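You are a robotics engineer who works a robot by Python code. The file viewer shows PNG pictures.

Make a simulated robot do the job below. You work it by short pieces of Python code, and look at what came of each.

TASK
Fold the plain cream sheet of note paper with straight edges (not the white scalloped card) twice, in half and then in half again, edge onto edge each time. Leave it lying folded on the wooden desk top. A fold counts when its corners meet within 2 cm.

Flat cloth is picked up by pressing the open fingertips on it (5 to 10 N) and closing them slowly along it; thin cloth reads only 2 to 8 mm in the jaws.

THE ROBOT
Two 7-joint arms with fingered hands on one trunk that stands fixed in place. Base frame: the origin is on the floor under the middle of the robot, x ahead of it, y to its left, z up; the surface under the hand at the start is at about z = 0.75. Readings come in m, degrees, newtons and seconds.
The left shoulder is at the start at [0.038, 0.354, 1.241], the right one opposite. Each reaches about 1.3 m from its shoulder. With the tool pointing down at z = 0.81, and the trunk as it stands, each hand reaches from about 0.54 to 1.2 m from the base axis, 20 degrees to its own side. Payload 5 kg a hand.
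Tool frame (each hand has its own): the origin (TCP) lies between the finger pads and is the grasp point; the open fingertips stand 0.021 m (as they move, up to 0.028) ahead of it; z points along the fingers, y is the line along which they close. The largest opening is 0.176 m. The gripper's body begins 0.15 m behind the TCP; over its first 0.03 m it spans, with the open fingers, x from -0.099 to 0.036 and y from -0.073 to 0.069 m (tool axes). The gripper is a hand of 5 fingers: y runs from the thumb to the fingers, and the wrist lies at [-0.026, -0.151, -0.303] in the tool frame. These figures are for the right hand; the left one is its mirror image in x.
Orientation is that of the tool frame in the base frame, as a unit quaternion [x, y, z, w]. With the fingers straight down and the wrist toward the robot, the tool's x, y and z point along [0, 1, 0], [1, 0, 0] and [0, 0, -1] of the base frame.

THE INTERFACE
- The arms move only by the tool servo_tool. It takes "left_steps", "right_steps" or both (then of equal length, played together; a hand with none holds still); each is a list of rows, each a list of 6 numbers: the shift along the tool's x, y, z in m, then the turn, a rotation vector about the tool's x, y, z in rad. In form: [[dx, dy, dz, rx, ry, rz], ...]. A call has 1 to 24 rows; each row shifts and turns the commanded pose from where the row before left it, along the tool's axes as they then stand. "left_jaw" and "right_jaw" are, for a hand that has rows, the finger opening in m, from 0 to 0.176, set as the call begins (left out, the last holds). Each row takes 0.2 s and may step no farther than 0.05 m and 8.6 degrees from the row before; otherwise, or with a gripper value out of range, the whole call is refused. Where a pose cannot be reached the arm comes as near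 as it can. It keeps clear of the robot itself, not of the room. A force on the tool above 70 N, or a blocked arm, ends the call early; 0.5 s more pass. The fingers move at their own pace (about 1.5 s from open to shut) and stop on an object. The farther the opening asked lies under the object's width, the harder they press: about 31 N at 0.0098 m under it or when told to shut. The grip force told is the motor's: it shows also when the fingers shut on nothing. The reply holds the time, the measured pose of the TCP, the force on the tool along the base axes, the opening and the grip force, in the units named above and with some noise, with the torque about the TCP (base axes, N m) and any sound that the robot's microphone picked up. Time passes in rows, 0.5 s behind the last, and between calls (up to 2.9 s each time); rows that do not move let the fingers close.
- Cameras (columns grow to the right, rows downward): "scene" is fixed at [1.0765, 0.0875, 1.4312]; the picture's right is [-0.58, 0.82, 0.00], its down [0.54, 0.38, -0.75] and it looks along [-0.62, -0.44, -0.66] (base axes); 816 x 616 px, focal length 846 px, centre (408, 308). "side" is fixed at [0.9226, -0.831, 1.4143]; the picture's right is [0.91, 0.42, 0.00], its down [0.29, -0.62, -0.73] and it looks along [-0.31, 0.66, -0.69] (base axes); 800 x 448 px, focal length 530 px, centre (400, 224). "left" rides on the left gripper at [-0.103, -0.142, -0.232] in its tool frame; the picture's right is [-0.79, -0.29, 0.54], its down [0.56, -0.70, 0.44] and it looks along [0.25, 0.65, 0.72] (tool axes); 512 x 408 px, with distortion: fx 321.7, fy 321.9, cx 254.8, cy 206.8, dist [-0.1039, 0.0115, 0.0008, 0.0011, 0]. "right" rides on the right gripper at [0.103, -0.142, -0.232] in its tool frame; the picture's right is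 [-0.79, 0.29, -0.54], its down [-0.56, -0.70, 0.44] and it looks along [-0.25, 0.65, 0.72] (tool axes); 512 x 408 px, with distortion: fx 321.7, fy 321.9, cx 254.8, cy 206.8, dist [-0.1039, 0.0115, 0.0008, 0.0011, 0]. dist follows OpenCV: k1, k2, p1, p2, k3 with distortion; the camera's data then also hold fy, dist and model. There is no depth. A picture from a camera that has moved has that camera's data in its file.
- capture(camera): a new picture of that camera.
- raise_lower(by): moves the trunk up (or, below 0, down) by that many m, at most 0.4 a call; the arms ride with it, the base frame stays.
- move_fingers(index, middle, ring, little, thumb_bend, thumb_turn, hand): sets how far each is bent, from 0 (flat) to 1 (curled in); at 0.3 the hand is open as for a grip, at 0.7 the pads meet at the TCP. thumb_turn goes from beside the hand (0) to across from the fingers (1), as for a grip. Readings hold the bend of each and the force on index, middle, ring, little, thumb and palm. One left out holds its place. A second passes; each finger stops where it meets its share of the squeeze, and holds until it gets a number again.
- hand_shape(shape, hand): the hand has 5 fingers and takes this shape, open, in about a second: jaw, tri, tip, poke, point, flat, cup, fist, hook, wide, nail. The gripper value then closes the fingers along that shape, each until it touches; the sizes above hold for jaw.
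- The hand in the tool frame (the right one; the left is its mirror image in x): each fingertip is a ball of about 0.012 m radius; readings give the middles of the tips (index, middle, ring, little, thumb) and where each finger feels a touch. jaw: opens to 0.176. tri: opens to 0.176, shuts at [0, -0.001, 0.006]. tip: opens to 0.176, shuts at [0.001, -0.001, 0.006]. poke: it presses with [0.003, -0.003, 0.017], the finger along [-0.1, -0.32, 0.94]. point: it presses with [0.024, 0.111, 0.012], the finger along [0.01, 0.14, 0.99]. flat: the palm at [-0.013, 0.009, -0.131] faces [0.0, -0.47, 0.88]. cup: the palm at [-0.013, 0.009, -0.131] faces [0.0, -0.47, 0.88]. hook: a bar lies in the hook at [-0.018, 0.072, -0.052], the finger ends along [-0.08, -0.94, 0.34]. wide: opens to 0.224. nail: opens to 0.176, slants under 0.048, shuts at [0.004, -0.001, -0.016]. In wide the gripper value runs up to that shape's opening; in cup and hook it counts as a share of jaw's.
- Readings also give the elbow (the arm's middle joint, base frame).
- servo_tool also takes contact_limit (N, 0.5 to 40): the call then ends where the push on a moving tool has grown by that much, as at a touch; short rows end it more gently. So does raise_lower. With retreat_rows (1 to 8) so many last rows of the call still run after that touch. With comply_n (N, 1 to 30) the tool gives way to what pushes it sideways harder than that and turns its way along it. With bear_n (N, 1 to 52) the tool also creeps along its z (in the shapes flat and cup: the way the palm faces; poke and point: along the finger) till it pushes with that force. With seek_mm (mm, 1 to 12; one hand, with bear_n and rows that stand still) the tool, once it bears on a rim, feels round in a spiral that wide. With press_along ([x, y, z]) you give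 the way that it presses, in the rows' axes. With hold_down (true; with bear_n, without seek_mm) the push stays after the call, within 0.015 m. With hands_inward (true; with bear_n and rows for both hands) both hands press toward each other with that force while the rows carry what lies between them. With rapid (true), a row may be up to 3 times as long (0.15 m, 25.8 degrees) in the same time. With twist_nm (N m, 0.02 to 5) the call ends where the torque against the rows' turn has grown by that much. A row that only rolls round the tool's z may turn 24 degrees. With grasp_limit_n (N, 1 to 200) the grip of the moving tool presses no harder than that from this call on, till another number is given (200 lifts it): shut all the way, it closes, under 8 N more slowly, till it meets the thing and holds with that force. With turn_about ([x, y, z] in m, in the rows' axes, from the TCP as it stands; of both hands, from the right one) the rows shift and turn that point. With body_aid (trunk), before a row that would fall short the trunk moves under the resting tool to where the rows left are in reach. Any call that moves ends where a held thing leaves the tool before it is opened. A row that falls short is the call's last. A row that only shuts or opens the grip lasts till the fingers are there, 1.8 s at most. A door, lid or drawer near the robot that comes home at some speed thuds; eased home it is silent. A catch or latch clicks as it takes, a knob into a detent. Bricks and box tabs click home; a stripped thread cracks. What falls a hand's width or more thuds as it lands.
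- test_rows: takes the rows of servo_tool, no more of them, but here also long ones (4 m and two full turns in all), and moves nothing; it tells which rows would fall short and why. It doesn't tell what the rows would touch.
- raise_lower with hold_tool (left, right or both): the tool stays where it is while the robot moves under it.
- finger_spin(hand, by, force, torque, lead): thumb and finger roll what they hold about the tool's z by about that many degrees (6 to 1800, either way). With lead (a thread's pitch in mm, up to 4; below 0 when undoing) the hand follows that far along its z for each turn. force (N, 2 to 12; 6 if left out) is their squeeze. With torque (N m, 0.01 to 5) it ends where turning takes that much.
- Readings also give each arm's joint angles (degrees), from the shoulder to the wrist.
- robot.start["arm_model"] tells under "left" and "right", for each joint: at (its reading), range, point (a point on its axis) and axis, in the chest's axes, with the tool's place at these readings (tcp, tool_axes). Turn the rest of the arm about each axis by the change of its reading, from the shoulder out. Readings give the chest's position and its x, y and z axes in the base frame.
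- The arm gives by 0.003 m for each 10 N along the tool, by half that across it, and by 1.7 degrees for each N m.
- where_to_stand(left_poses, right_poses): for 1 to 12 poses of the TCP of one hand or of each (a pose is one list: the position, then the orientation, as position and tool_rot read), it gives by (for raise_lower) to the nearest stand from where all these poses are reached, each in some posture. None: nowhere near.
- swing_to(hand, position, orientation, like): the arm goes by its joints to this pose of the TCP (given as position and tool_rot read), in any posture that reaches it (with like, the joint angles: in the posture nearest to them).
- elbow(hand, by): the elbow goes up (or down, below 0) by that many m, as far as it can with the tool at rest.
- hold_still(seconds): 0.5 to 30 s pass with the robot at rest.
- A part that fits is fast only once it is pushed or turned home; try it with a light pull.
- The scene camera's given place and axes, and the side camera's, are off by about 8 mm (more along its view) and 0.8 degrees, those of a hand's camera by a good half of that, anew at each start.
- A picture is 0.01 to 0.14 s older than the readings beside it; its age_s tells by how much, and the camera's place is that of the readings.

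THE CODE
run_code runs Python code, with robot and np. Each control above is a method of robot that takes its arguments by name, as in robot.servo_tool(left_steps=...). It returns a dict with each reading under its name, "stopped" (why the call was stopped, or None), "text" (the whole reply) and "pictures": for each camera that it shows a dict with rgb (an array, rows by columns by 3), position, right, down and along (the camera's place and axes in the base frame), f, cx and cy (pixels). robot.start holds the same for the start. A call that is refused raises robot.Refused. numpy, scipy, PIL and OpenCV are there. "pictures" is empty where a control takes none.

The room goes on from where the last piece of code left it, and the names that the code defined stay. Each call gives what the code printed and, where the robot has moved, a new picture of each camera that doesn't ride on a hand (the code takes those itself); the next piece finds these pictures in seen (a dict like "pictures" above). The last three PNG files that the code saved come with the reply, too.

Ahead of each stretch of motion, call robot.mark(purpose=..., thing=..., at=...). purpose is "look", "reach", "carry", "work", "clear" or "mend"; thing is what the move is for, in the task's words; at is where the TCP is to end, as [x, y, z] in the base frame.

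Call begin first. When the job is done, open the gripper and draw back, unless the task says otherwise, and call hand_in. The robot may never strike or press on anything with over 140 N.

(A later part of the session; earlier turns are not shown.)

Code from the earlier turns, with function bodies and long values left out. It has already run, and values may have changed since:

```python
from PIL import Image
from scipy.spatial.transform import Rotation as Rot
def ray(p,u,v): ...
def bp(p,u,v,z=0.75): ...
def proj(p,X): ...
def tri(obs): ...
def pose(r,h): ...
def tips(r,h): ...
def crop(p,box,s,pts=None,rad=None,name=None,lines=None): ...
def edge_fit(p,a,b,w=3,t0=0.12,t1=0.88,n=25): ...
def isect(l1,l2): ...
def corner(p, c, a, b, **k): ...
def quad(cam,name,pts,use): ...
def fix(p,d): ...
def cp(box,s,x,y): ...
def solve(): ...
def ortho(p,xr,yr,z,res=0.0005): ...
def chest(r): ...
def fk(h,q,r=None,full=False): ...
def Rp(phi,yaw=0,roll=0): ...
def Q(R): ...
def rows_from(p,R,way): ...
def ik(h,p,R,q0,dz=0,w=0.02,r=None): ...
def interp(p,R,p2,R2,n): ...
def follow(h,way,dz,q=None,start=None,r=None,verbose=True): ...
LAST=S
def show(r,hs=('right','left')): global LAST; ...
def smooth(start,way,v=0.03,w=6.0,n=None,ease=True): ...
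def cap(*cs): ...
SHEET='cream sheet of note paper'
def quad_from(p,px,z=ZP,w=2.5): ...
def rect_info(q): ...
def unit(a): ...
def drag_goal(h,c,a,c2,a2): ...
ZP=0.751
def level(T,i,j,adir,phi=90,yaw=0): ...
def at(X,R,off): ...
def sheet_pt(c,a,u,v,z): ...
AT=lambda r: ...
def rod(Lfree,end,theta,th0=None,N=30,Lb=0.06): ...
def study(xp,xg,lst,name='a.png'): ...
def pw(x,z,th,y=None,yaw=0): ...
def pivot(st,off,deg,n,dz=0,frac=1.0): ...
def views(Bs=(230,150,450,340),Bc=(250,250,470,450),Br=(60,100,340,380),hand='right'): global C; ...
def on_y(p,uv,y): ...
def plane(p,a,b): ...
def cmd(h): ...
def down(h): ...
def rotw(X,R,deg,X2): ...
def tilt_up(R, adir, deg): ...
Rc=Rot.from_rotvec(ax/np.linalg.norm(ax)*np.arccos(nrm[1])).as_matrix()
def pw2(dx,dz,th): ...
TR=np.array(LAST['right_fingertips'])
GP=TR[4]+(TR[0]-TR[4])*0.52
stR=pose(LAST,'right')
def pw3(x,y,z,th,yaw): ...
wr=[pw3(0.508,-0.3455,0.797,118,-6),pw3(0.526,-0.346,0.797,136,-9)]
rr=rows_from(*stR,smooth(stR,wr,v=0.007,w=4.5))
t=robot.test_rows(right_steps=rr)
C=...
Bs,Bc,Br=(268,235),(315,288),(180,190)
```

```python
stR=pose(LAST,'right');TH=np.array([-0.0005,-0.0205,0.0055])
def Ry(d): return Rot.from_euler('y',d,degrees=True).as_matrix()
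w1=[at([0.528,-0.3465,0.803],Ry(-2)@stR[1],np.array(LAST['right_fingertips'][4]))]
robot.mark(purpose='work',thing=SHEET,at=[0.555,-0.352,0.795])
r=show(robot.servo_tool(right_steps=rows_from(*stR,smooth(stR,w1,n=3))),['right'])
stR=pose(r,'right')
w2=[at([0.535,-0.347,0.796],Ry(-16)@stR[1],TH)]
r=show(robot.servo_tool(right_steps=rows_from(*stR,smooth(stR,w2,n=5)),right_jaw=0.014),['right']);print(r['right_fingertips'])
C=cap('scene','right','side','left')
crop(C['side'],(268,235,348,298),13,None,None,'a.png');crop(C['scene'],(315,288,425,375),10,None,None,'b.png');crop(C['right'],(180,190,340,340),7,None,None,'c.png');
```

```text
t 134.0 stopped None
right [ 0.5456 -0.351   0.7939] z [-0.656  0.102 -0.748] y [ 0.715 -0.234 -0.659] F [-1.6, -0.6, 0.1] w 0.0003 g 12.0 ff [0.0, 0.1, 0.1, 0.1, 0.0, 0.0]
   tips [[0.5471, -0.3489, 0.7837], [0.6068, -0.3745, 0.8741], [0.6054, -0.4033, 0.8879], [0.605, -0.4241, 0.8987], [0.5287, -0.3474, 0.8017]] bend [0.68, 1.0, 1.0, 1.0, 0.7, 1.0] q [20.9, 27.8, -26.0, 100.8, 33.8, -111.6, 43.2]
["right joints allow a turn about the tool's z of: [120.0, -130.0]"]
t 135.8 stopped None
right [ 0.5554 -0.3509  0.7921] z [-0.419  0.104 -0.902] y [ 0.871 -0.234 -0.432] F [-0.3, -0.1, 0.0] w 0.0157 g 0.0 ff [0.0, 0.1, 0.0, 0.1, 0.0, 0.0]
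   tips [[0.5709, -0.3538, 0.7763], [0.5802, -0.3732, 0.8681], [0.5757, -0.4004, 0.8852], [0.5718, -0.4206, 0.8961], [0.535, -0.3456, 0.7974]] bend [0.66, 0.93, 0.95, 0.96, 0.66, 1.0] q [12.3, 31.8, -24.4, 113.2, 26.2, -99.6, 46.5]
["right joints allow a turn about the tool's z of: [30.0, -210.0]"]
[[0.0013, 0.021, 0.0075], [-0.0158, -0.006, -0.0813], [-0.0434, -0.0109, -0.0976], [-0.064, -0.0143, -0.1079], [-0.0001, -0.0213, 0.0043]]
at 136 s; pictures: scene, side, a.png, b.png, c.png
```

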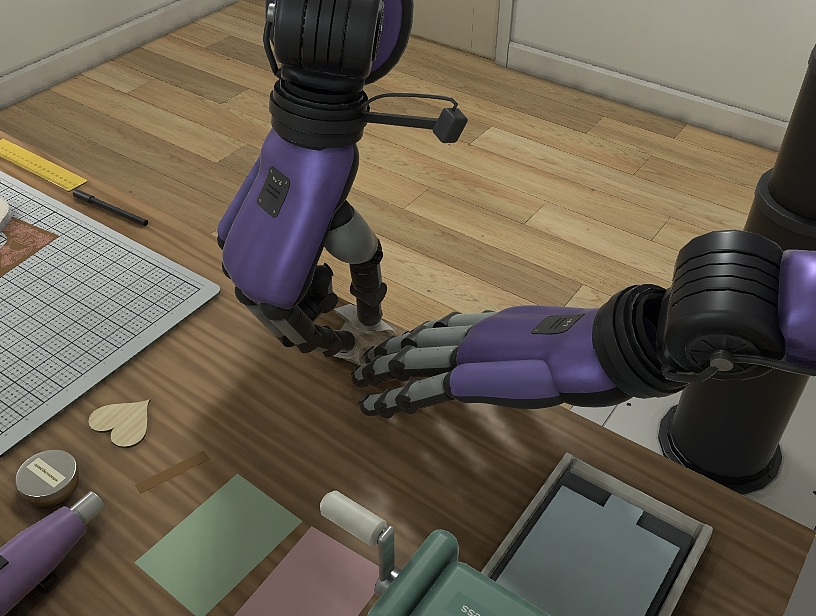

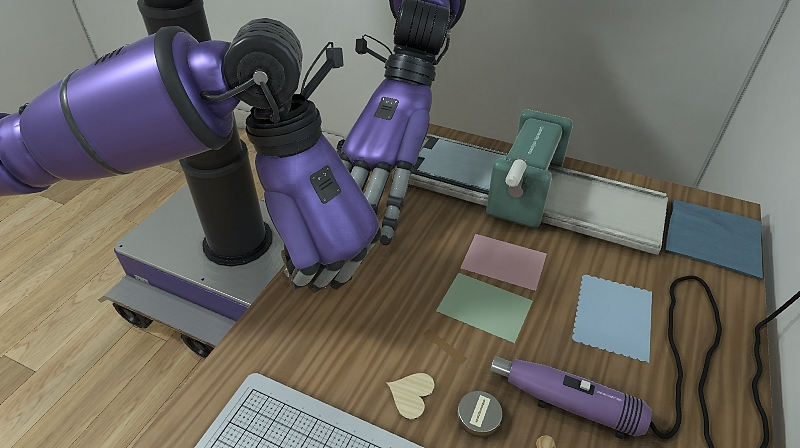

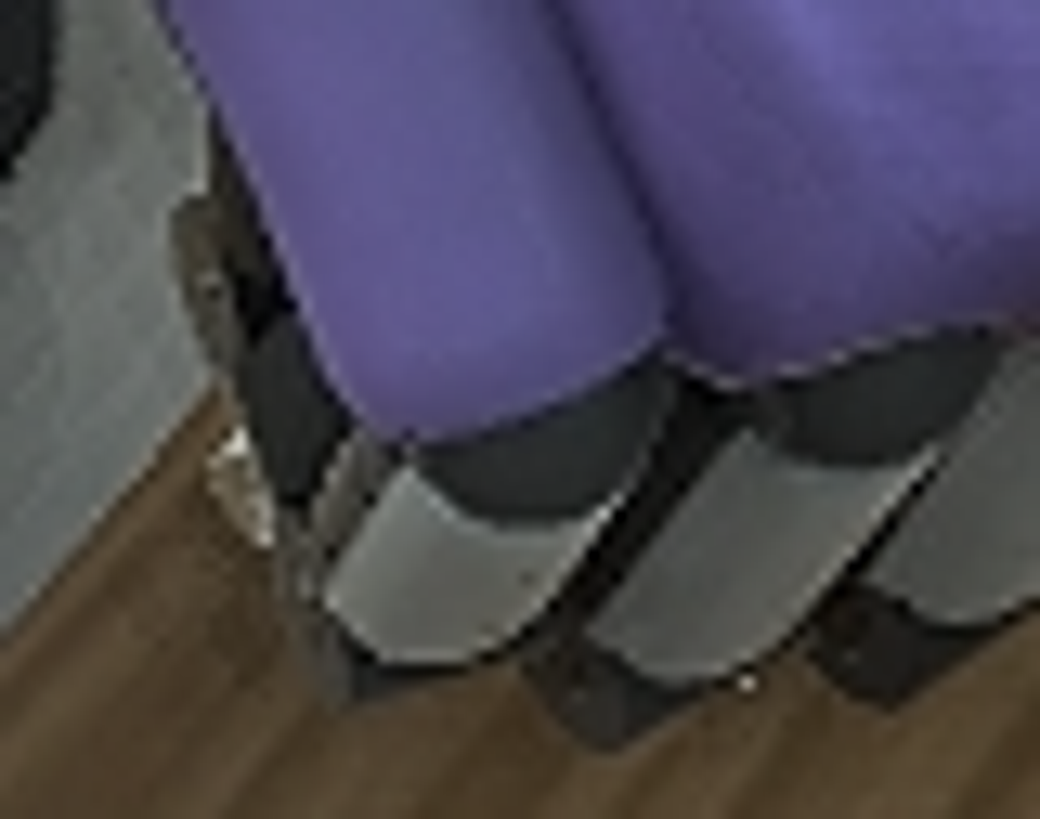

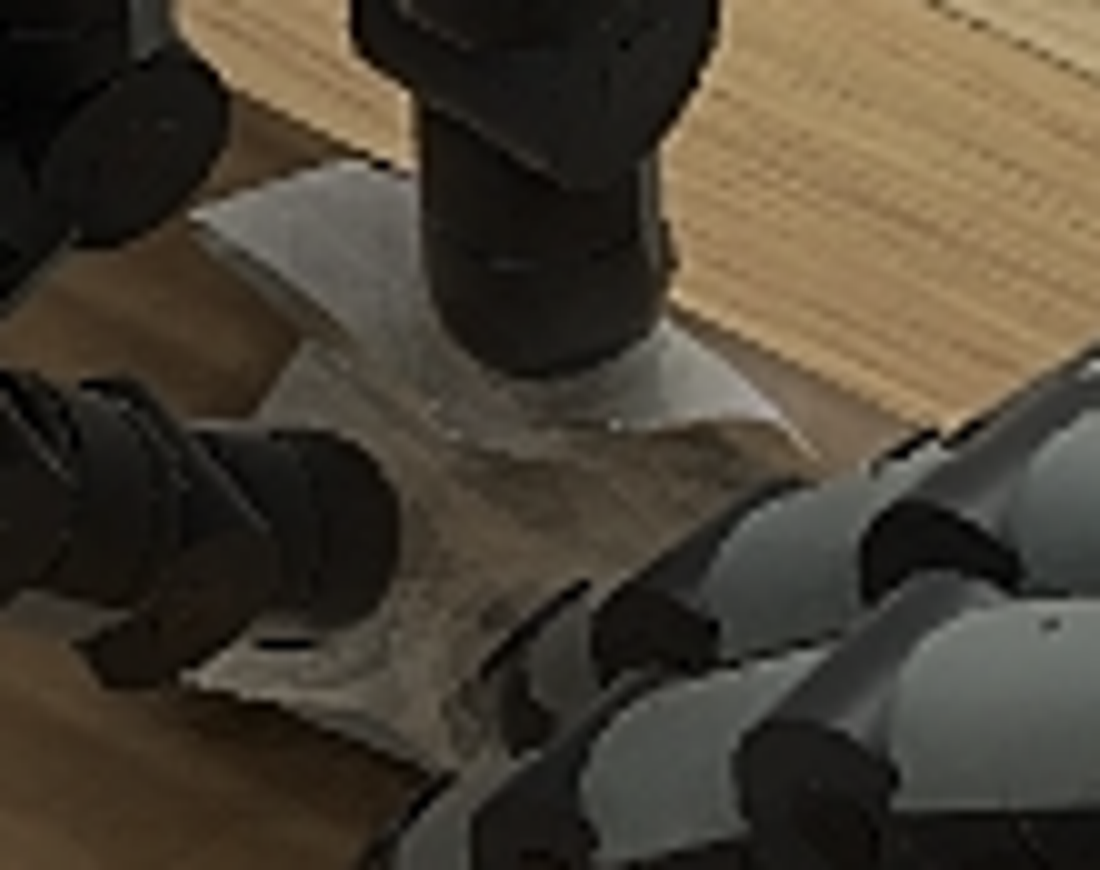

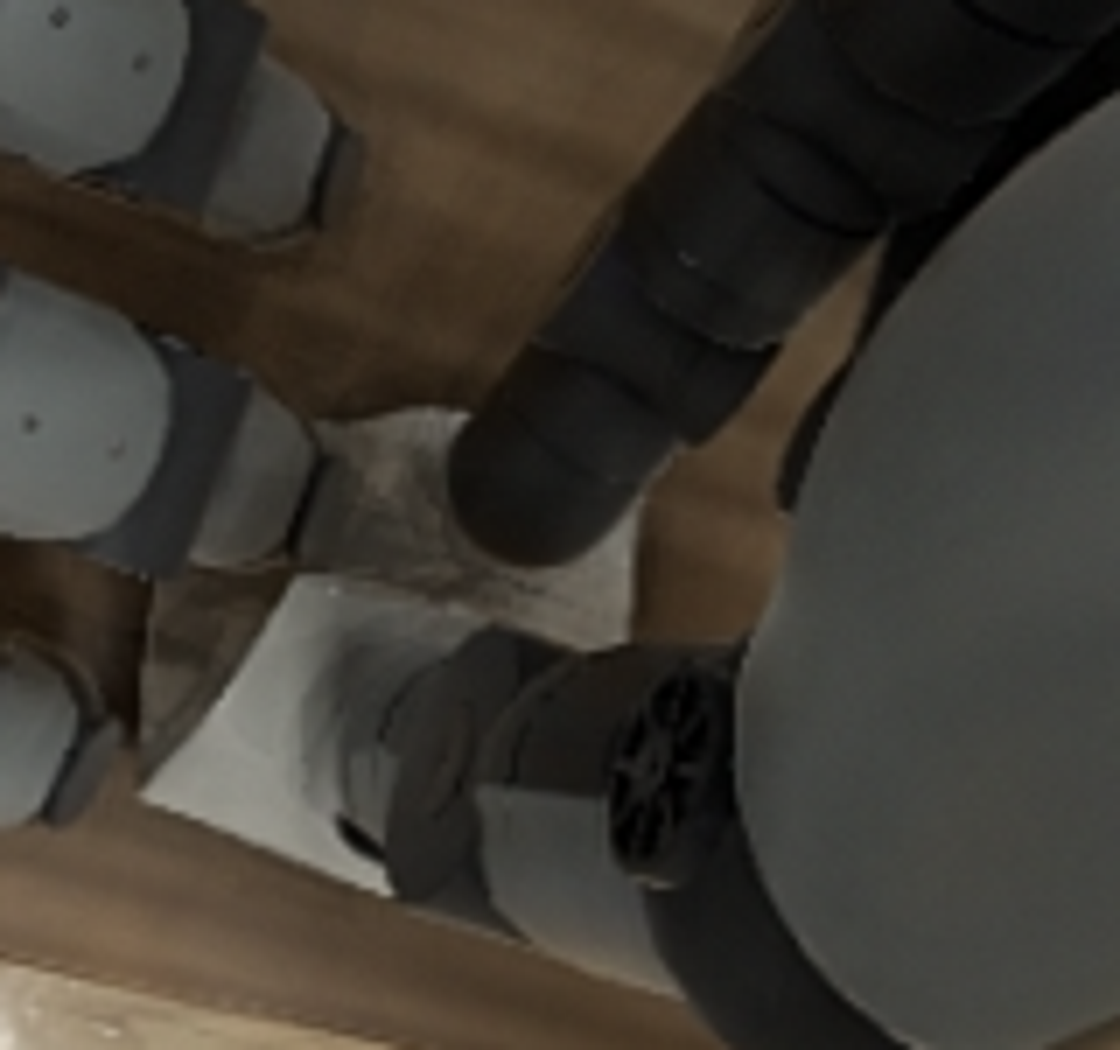

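```python
print('c2',tri([(C['side'],*cp(Bs,13,750,688)),(C['scene'],*cp(Bc,10,182,678))]))
for a,b in [((615,430),(297,575)),((560,440),(297,575)),((785,425),(140,795)),((810,450),(140,795)),((700,420),(215,705))]: print('L',tri([(C['scene'],*cp(Bc,10,*a)),(C['right'],*cp(Br,7,*b))]))
print('flapR',[on_y(C['scene'],cp(Bc,10,192,215),y) for y in (-0.375,-0.38,-0.385)])
print('noseR',on_y(C['side'],cp(Bs,13,208,465),-0.381),on_y(C['scene'],cp(Bc,10,340,162),-0.381))
print('lower left edge',bp(C['right'],*cp(Br,7,155,585),ZP),'right edge',bp(C['right'],*cp(Br,7,640,500),0.752),bp(C['right'],*cp(Br,7,632,635),0.752))
```

```text
c2 (array([ 0.5766, -0.3691,  0.7487]), [np.float64(0.00240774998165213), np.float64(0.0024077499816519275)])
L (array([ 0.5517, -0.3215,  0.797 ]), [np.float64(0.0010957409412989947), np.float64(0.0010957409412987674)])
L (array([ 0.5527, -0.3253,  0.7929]), [np.float64(0.0037802187261109185), np.float64(0.0037802187261108335)])
L (array([ 0.5214, -0.3184,  0.7758]), [np.float64(0.00289921052439166), np.float64(0.002899210524391632)])
L (array([ 0.5201, -0.3179,  0.7717]), [np.float64(0.0011893087780249765), np.float64(0.001189308778024976)])
L (array([ 0.5347, -0.3211,  0.7852]), [np.float64(0.0023913349428551544), np.float64(0.0023913349428550715)])
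flapR [array([ 0.5602, -0.375 ,  0.8074]), array([ 0.5546, -0.38  ,  0.8007]), array([ 0.549, -0.385,  0.794])]
noseR [ 0.5099 -0.381   0.7689] [ 0.5273 -0.381   0.7885]
lower left edge [ 0.5438 -0.3157  0.751 ] right edge [ 0.574  -0.3801  0.752 ] [ 0.5552 -0.3846  0.752 ]
at 136 s; pictures: none, as the robot has not moved
```

```python
stR=pose(LAST,'right');TH=np.array([0.0,-0.031,0.0045])
w2=[at([0.540,-0.3465,0.7895],Ry(-24)@stR[1],TH)]
robot.mark(purpose='work',thing=SHEET,at=[float(v) for v in w2[-1][0]])
r=show(robot.servo_tool(right_steps=rows_from(*stR,smooth(stR,w2,n=7)),right_jaw=0.035));print(r['right_fingertips'])
C=cap('scene','right','side','left')
crop(C['side'],(268,235,348,298),13,None,None,'a.png');crop(C['scene'],(315,288,425,375),10,None,None,'b.png');crop(C['right'],(180,190,340,340),7,None,None,'c.png');
```

```text
t 137.6 stopped None
right [ 0.5706 -0.3549  0.7929] z [-0.018  0.1   -0.995] y [ 0.97  -0.238 -0.041] F [-0.8, -0.2, 0.4] w 0.0341 g 0.1 ff [0.0, 0.1, 0.1, 0.0, 0.1, 0.0]
   tips [[0.5988, -0.3597, 0.7849], [0.5624, -0.3769, 0.8726], [0.5513, -0.404, 0.8864], [0.5432, -0.4241, 0.8949], [0.5385, -0.3475, 0.7889]] bend [0.62, 0.93, 0.95, 0.96, 0.62, 1.0] q [-2.6, 36.1, -22.9, 124.4, 7.8, -76.7, 53.2]
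left [ 0.5574 -0.1329  0.7248] z [ 0.071 -0.017 -0.997] y [-0.074 -0.997  0.011] F [0.8, 0.1, 4.9] w 0.1679 g 0.0 ff [0.0, 0.2, 0.0, 0.0, 0.1, 0.0]
   tips [[0.5216, -0.2982, 0.7677], [0.5606, -0.3195, 0.7625], [0.598, -0.3068, 0.773], [0.6387, -0.2672, 0.7915], [0.4747, -0.2248, 0.8017]] bend [0.0, 0.0, 0.0, 0.01, 0.7, 0.0] q [51.4, 14.6, -87.4, 86.0, 65.3, -44.2, -28.6]
["right joints allow a turn about the tool's z of: [80.0, -240.0]"]
[[0.0014, 0.0288, 0.007], [-0.0158, -0.006, -0.0813], [-0.0434, -0.0109, -0.0976], [-0.064, -0.0143, -0.1079], [-0.001, -0.0327, 0.0053]]
at 138 s; pictures: scene, side, a.png, b.png, c.png
```

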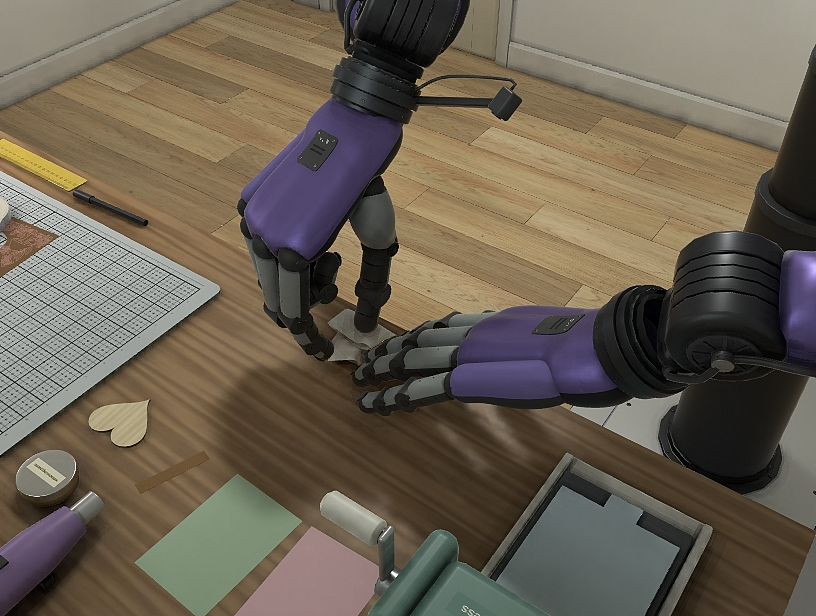

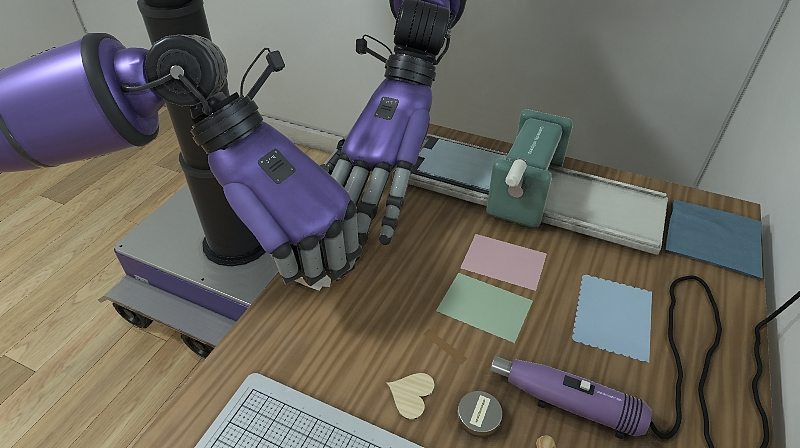

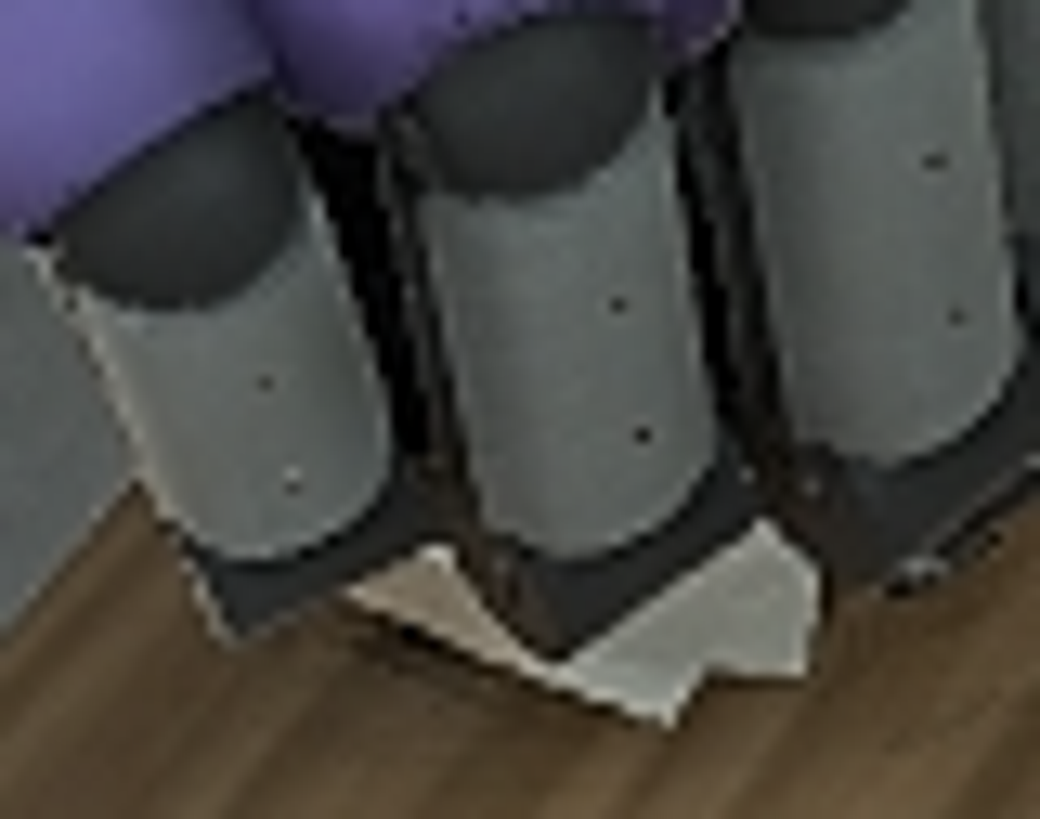

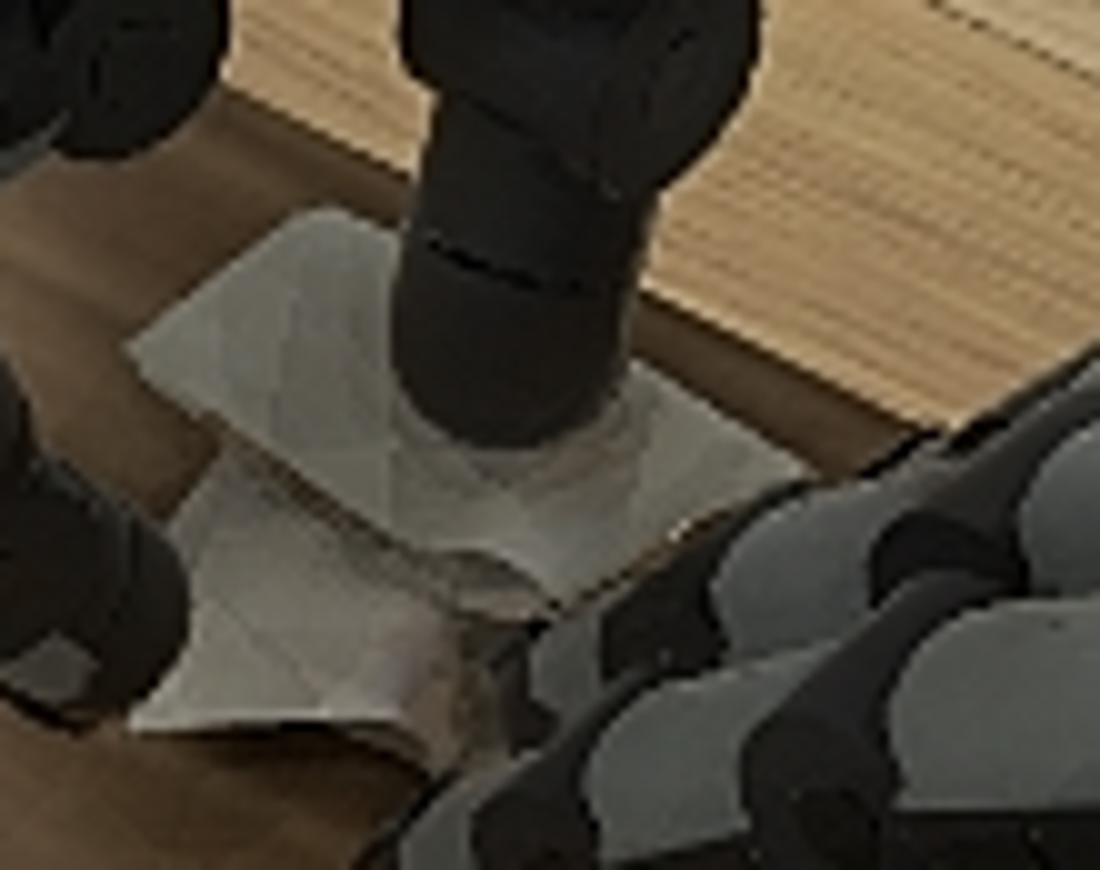

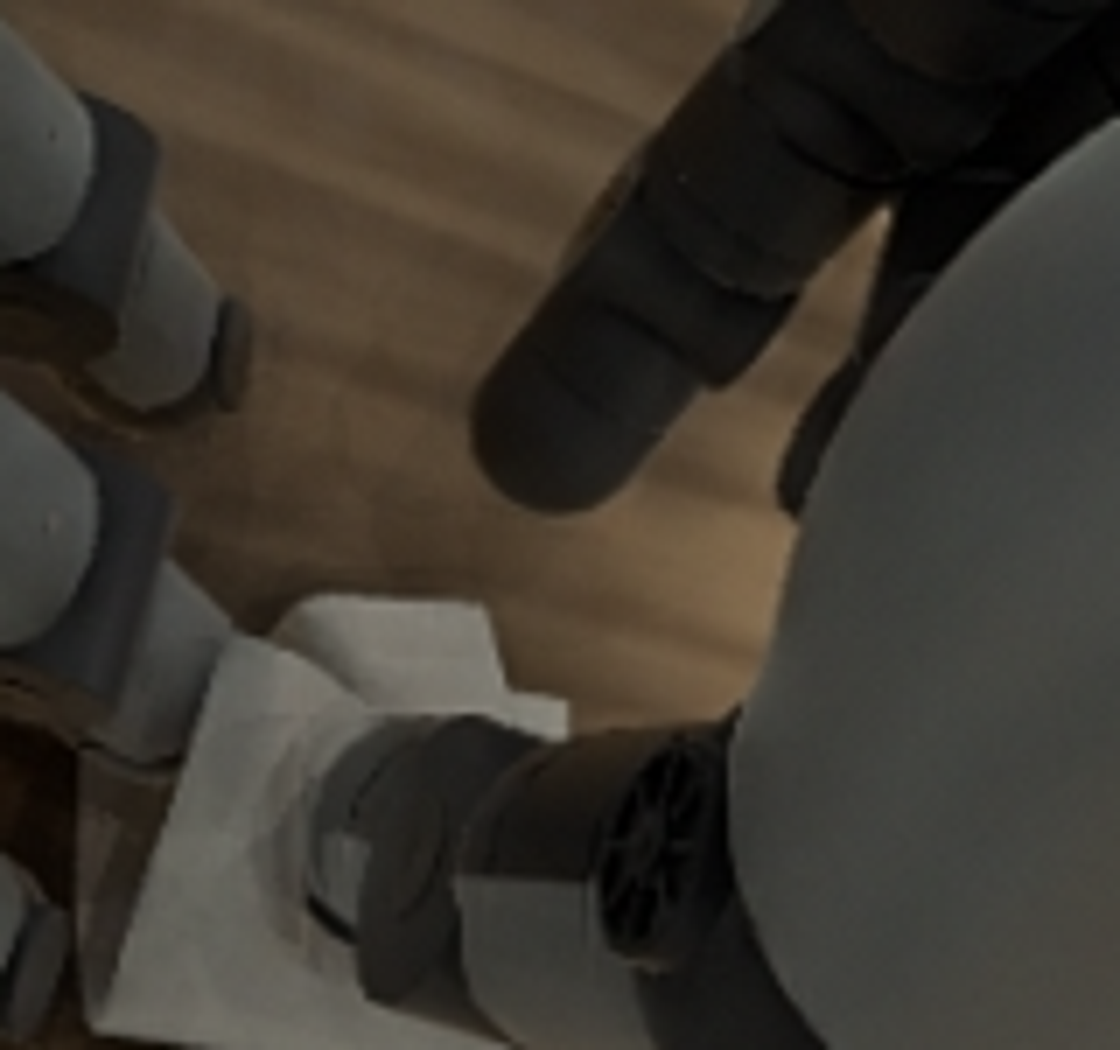

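```python
print('c1',tri([(C['side'],*cp(Bs,13,670,727)),(C['right'],*cp(Br,7,567,700))]))
print('c2',tri([(C['side'],*cp(Bs,13,805,675)),(C['scene'],*cp(Bc,10,125,728)),(C['right'],*cp(Br,7,485,603))]))
print('hump',tri([(C['scene'],*cp(Bc,10,385,718)),(C['right'],*cp(Br,7,315,595))]))
print('flapL',tri([(C['scene'],*cp(Bc,10,555,608)),(C['right'],*cp(Br,7,238,632))]))
print('noseL',tri([(C['scene'],*cp(Bc,10,815,475)),(C['right'],*cp(Br,7,95,1030))]))
print('flapR',[on_y(C['scene'],cp(Bc,10,125,345),y) for y in (-0.38,-0.385,-0.39)])
print('noseR',[on_y(C['scene'],cp(Bc,10,325,207),y) for y in (-0.38,-0.385)])
print('lower left edge',bp(C['right'],*cp(Br,7,78,750),ZP),bp(C['right'],*cp(Br,7,80,960),0.755),'lower right',bp(C['side'],*cp(Bs,13,345,597),ZP))
crop(C['left'],(100,30,300,190),6,None,None,'a.png');crop(C['right'],(170,250,330,380),7,None,None,'c.png');
```

```text
c1 (array([ 0.5751, -0.3816,  0.7515]), [np.float64(0.00023912951162269636), np.float64(0.00023912951162279462)])
c2 (array([ 0.586 , -0.3674,  0.7516]), [np.float64(0.00017179046097313378), np.float64(0.00029651352618925773), np.float64(0.0004082336929384111)])
hump (array([ 0.5757, -0.3378,  0.7626]), [np.float64(7.259895286518374e-05), np.float64(7.259895286527998e-05)])
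flapL (array([ 0.5624, -0.3237,  0.7774]), [np.float64(0.0001491824119056727), np.float64(0.00014918241190559352)])
noseL (array([ 0.5165, -0.3203,  0.7635]), [np.float64(0.0008839161851111667), np.float64(0.000883916185111116)])
flapR [array([ 0.5674, -0.38  ,  0.7904]), array([ 0.5619, -0.385 ,  0.7836]), array([ 0.5565, -0.39  ,  0.7768])]
noseR [array([ 0.5316, -0.38  ,  0.7852]), array([ 0.5257, -0.385 ,  0.7783])]
lower left edge [ 0.5515 -0.3137  0.751 ] [ 0.5253 -0.3182  0.755 ] lower right [ 0.5266 -0.3802  0.751 ]
at 138 s; pictures: a.png, c.png
```

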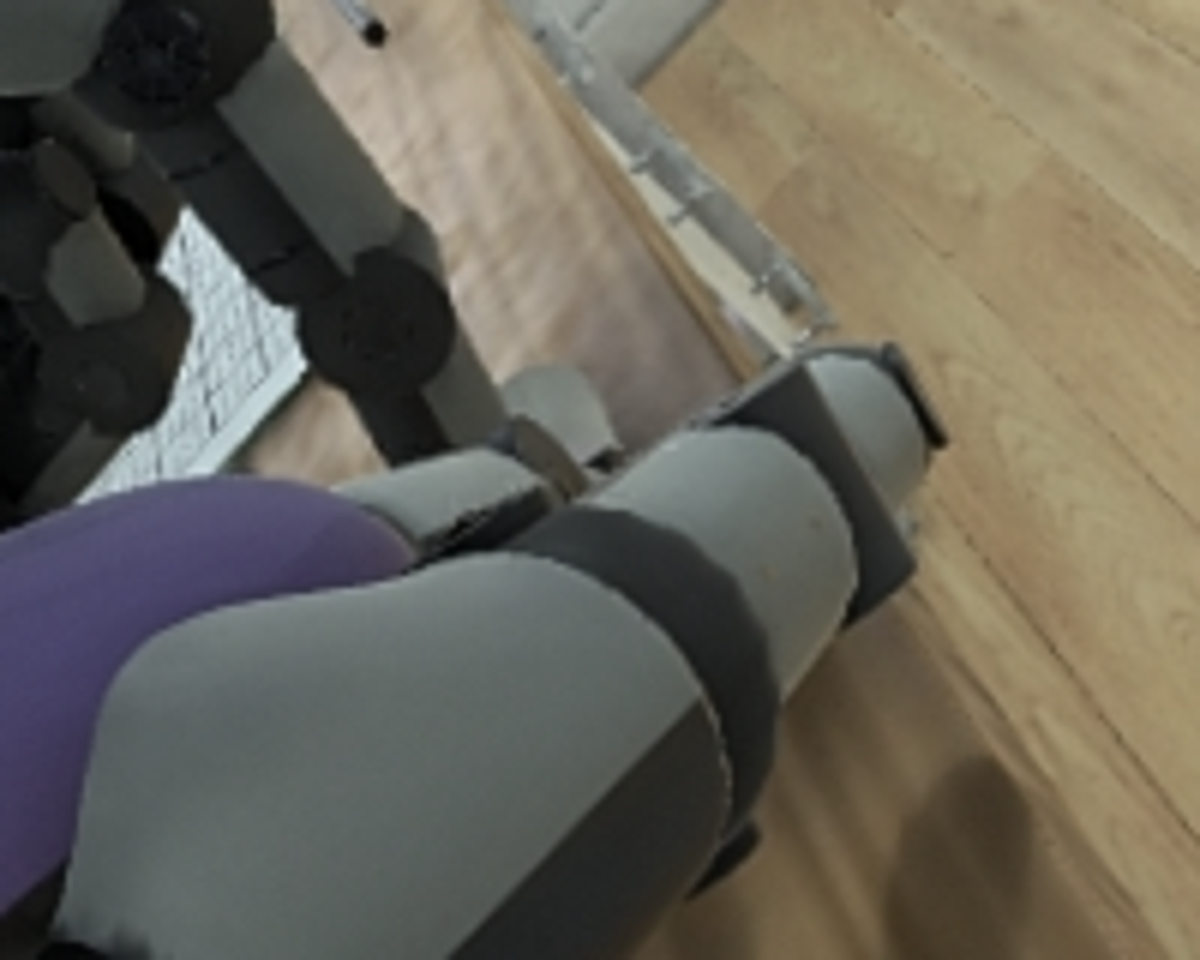

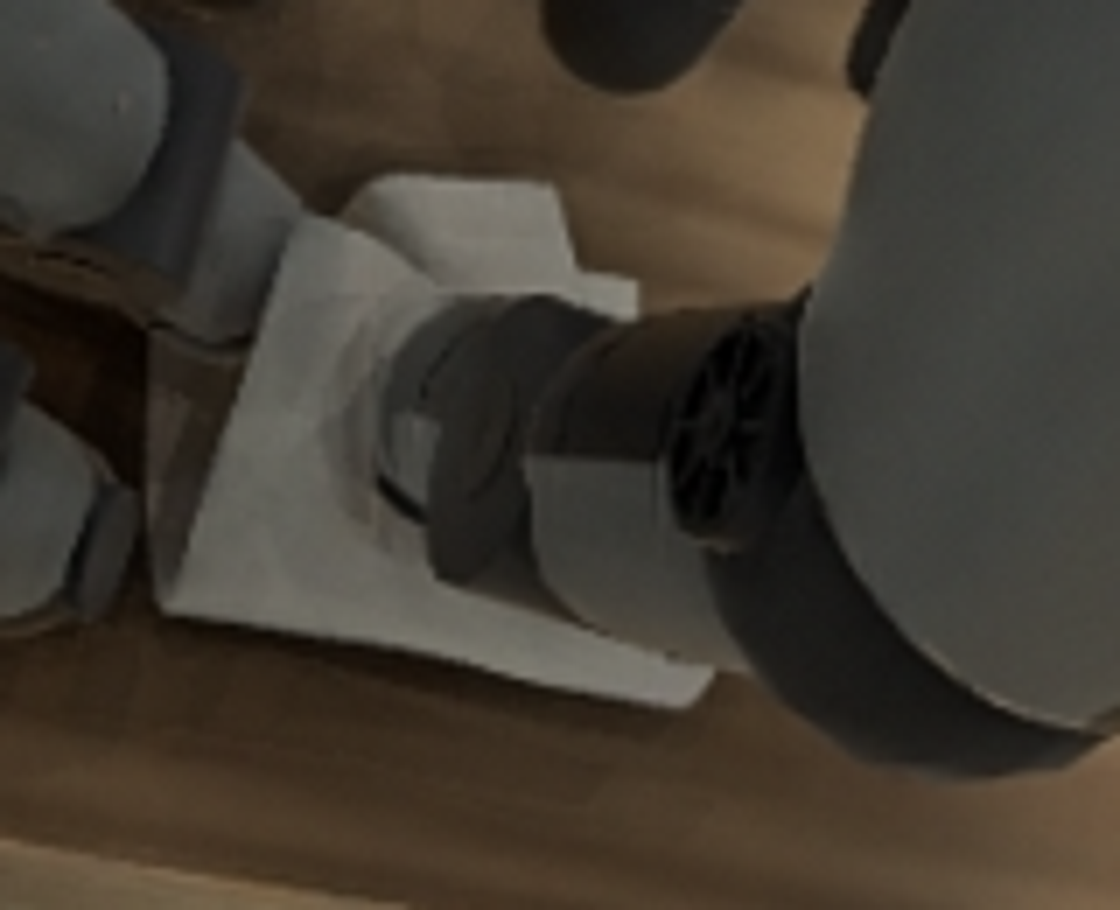

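```python
TR=np.array(LAST['right_fingertips']);TL=np.array(LAST['left_fingertips']);stR=pose(LAST,'right');stL=pose(LAST,'left');cL=cmd('left')
RL2=level(TL,0,1,0,93,-65)
wl=[at([0.5605,-0.318,0.768],stL[1],TL[1]),at([0.560,-0.292,0.773],stL[1],TL[1]),at([0.560,-0.287,0.789],interp(stL[0],stL[1],stL[0],RL2,3)[0][1],TL[1]),at([0.561,-0.300,0.795],RL2,TL[1])]
pl=[cL]*3+smooth(cL,wl[:2],n=7);pl+=smooth(pl[-1],wl[2:],n=10)
a=at([0.5415,-0.3440,0.788],Ry(-3)@stR[1],TR[4]);b=at([0.5415,-0.3440,0.7765],Ry(-8)@stR[1],TR[4])
pr=smooth(stR,[a],n=3)+[a]*7+smooth(a,[b],n=7)+[b]*3
rl=rows_from(*cL,pl);rr=rows_from(*stR,pr)
t=robot.test_rows(left_steps=rl,right_steps=rr);print(t['text'])
robot.mark(purpose='work',thing=SHEET,at=[float(v) for v in b[0]])
def zoom(Br=(170,250,330,380)):
    global C
    C=cap('scene','right','side','left')
    crop(C['side'],(268,235,348,298),13,None,None,'a.png');crop(C['scene'],(315,288,425,375),10,None,None,'b.png');crop(C['right'],Br,7,None,None,'c.png')
if 'every row is in reach' in t['text']:
    r=show(robot.servo_tool(left_steps=rl,right_steps=rr));print(r['right_fingertips'])
    zoom()
```

```text
left cmd-meas [-0.0001  0.0026 -0.0019] [ 2.57  0.33 -0.43] fit 0.0006
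every row is in reach
left fingertips at the last pose, as now bent (base frame): [[0.516, -0.3, 0.795], [0.56, -0.3, 0.794], [0.586, -0.271, 0.809], [0.601, -0.217, 0.831], [0.436, -0.259, 0.821]]
right fingertips at the last pose, as now bent (base frame): [[0.601, -0.357, 0.781], [0.553, -0.373, 0.864], [0.538, -0.401, 0.874], [0.53, -0.421, 0.882], [0.542, -0.343, 0.777]]
t 143.1 stopped None
right [ 0.5719 -0.3522  0.785 ] z [ 0.122  0.107 -0.987] y [ 0.968 -0.233  0.094] F [-0.6, 0.2, 1.2] w 0.0348 g 0.1 ff [0.1, 0.0, 0.0, 0.0, 0.0, 0.0]
   tips [[0.6009, -0.3568, 0.781], [0.5527, -0.3747, 0.8626], [0.5399, -0.402, 0.8746], [0.5308, -0.4222, 0.8817], [0.5423, -0.3448, 0.7774]] bend [0.62, 0.93, 0.95, 0.96, 0.62, 1.0] q [-8.7, 35.7, -22.4, 125.2, -1.4, -66.7, 56.5]
left [ 0.4731 -0.1377  0.749 ] z [ 0.186  0.036 -0.982] y [ 0.408 -0.912  0.044] F [-0.3, 0.1, 0.4] w 0.1679 g 0.0 ff [0.0, 0.0, 0.1, 0.0, 0.1, 0.0]
   tips [[0.5156, -0.3008, 0.7944], [0.5592, -0.2997, 0.7939], [0.5856, -0.2719, 0.8084], [0.6001, -0.218, 0.8297], [0.4349, -0.2601, 0.8208]] bend [0.0, 0.0, 0.0, 0.01, 0.7, 0.0] q [33.6, 16.1, -81.5, 107.4, 11.7, -61.0, 19.5]
["left joints allow a turn about the tool's z of: [160.0, -100.0]", "right joints allow a turn about the tool's z of: [90.0, -290.0]"]
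[[0.0014, 0.0288, 0.007], [-0.0158, -0.006, -0.0813], [-0.0434, -0.0109, -0.0976], [-0.064, -0.0143, -0.1079], [-0.0004, -0.0311, 0.0047]]
at 143 s; pictures: scene, side, a.png, b.png, c.png
```

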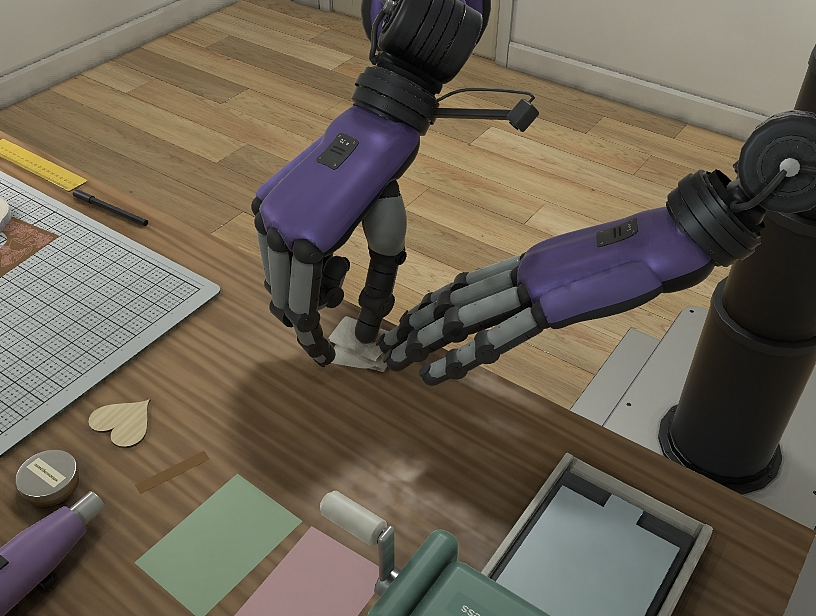

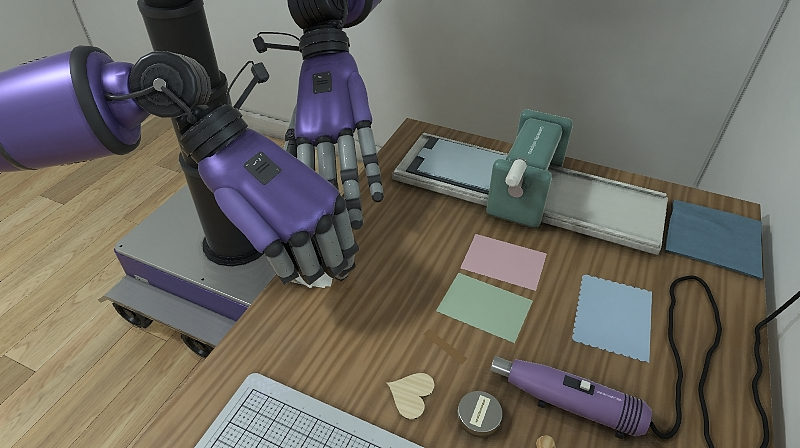

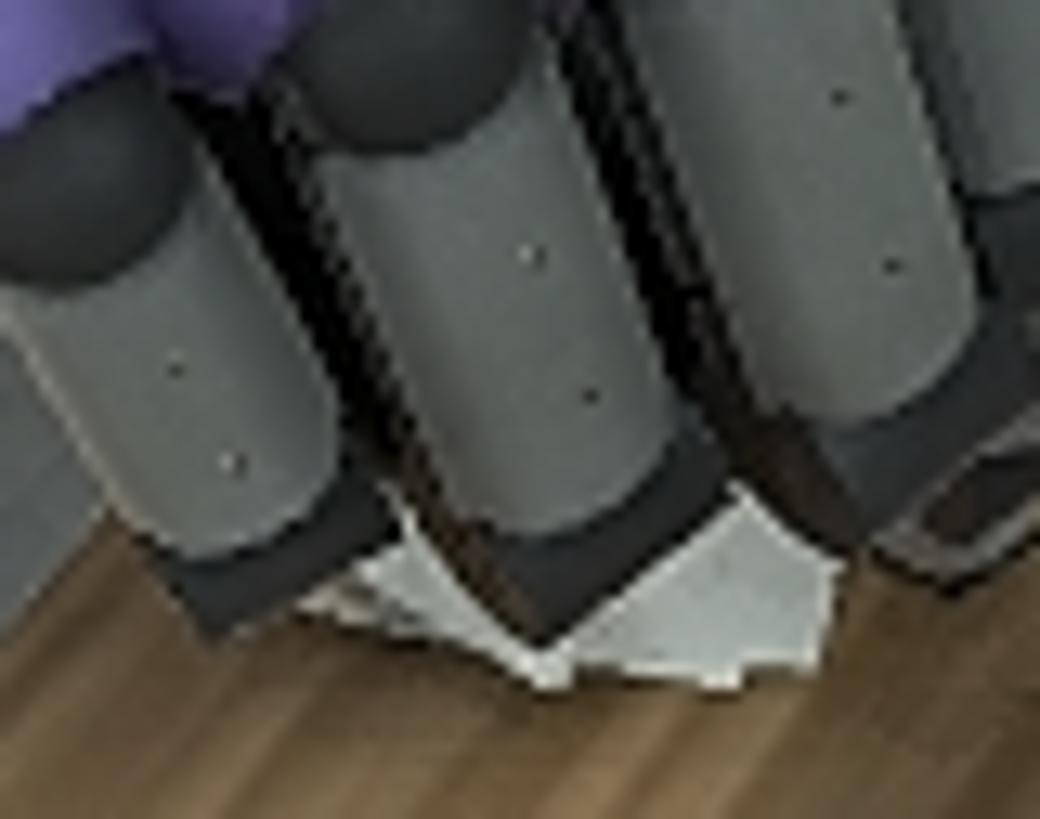

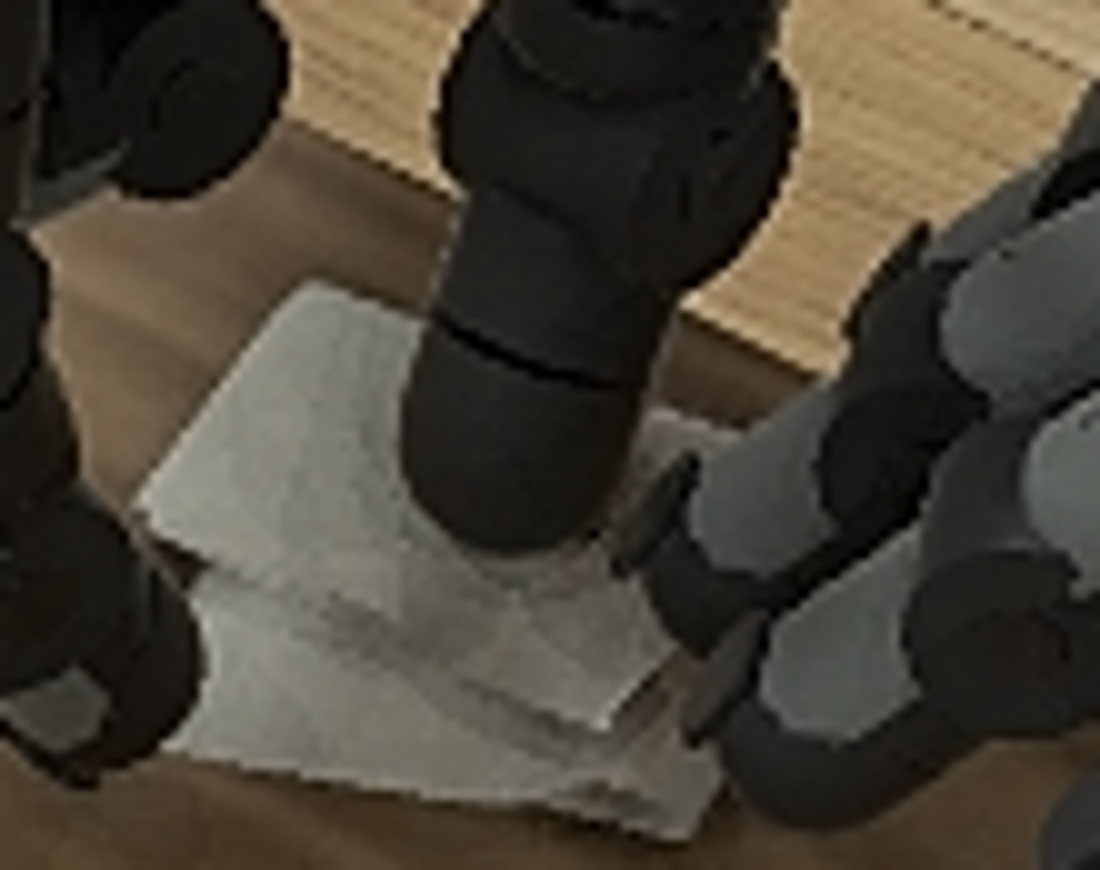

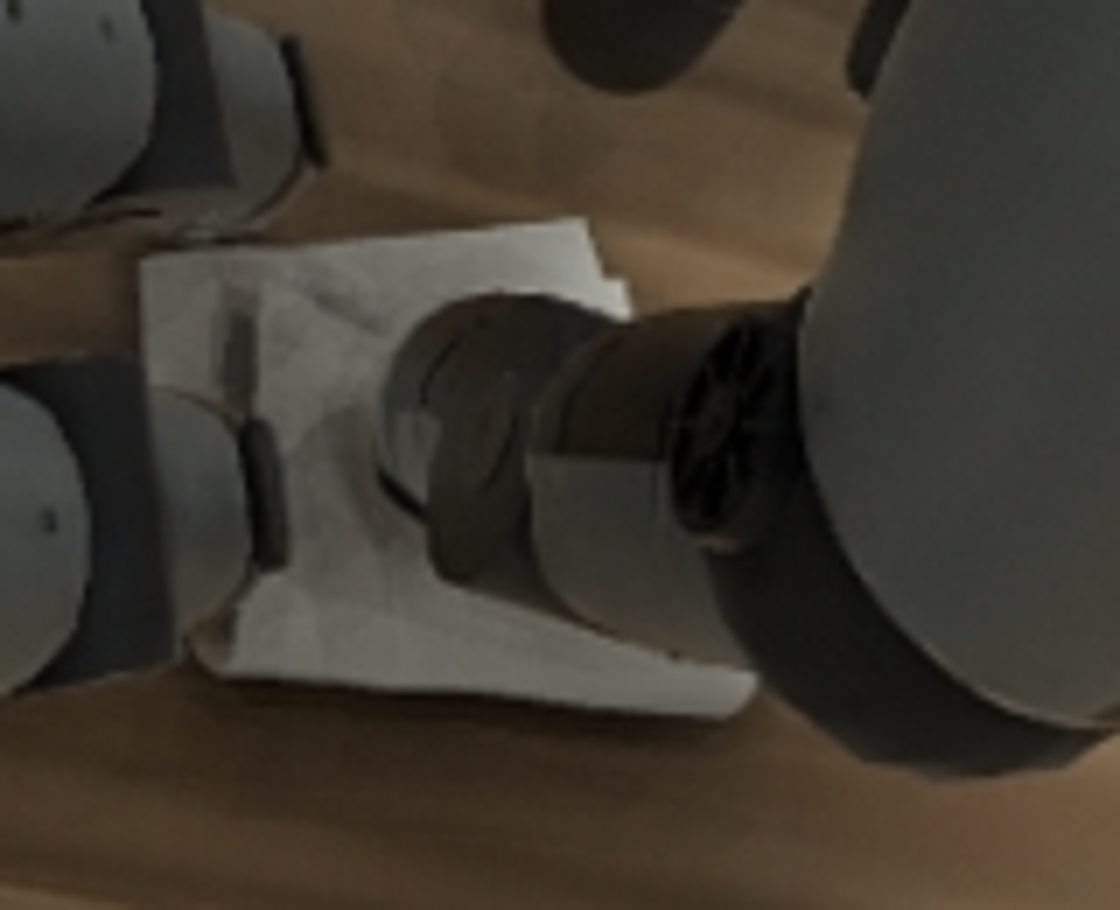

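```python
Br=(170,250)
def m3(name,side=None,scene=None,right=None,left=None):
    o=[]
    if side: o.append((C['side'],*cp(Bs,13,*side)))
    if scene: o.append((C['scene'],*cp(Bc,10,*scene)))
    if right: o.append((C['right'],*cp(Br,7,*right)))
    X,e=tri(o);print(name,X,np.round(e,4));return X
m3('FL',scene=(685,845),right=(140,258));m3('c2',side=(815,672),right=(585,218));m3('c1',side=(735,690),right=(625,278))
m3('flapL',scene=(605,728),right=(262,283));m3('flapR',scene=(138,503),side=(560,688));m3('noseR',scene=(310,280),right=(745,700))
print('noseL',[bp(C['right'],*cp(Br,7,225,678),z) for z in (0.755,0.76,0.765)],'lowerL',bp(C['right'],*cp(Br,7,190,645),0.753),'lowerR',bp(C['side'],*cp(Bs,13,297,603),ZP))
Image.fromarray(np.hstack([ortho(C[c],(0.49,0.61),(-0.41,-0.29),0.757,0.0002) for c in('scene','right')])).save('a.png')
```

```text
FL [ 0.5641 -0.3047  0.7523] [0. 0.]
c2 [ 0.5871 -0.3662  0.7514] [0.0006 0.0006]
c1 [ 0.5796 -0.3728  0.7515] [0.0007 0.0007]
flapL [ 0.5609 -0.3182  0.7605] [0.0001 0.0001]
flapR [ 0.5618 -0.3857  0.7575] [0.0007 0.0007]
noseR [ 0.5233 -0.3881  0.7614] [0.0021 0.0021]
noseL [array([ 0.5153, -0.3221,  0.755 ]), array([ 0.5138, -0.3206,  0.76  ]), array([ 0.5122, -0.3191,  0.765 ])] lowerL [ 0.5188 -0.3181  0.753 ] lowerR [ 0.5216 -0.3835  0.751 ]
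at 143 s; pictures: a.png
```

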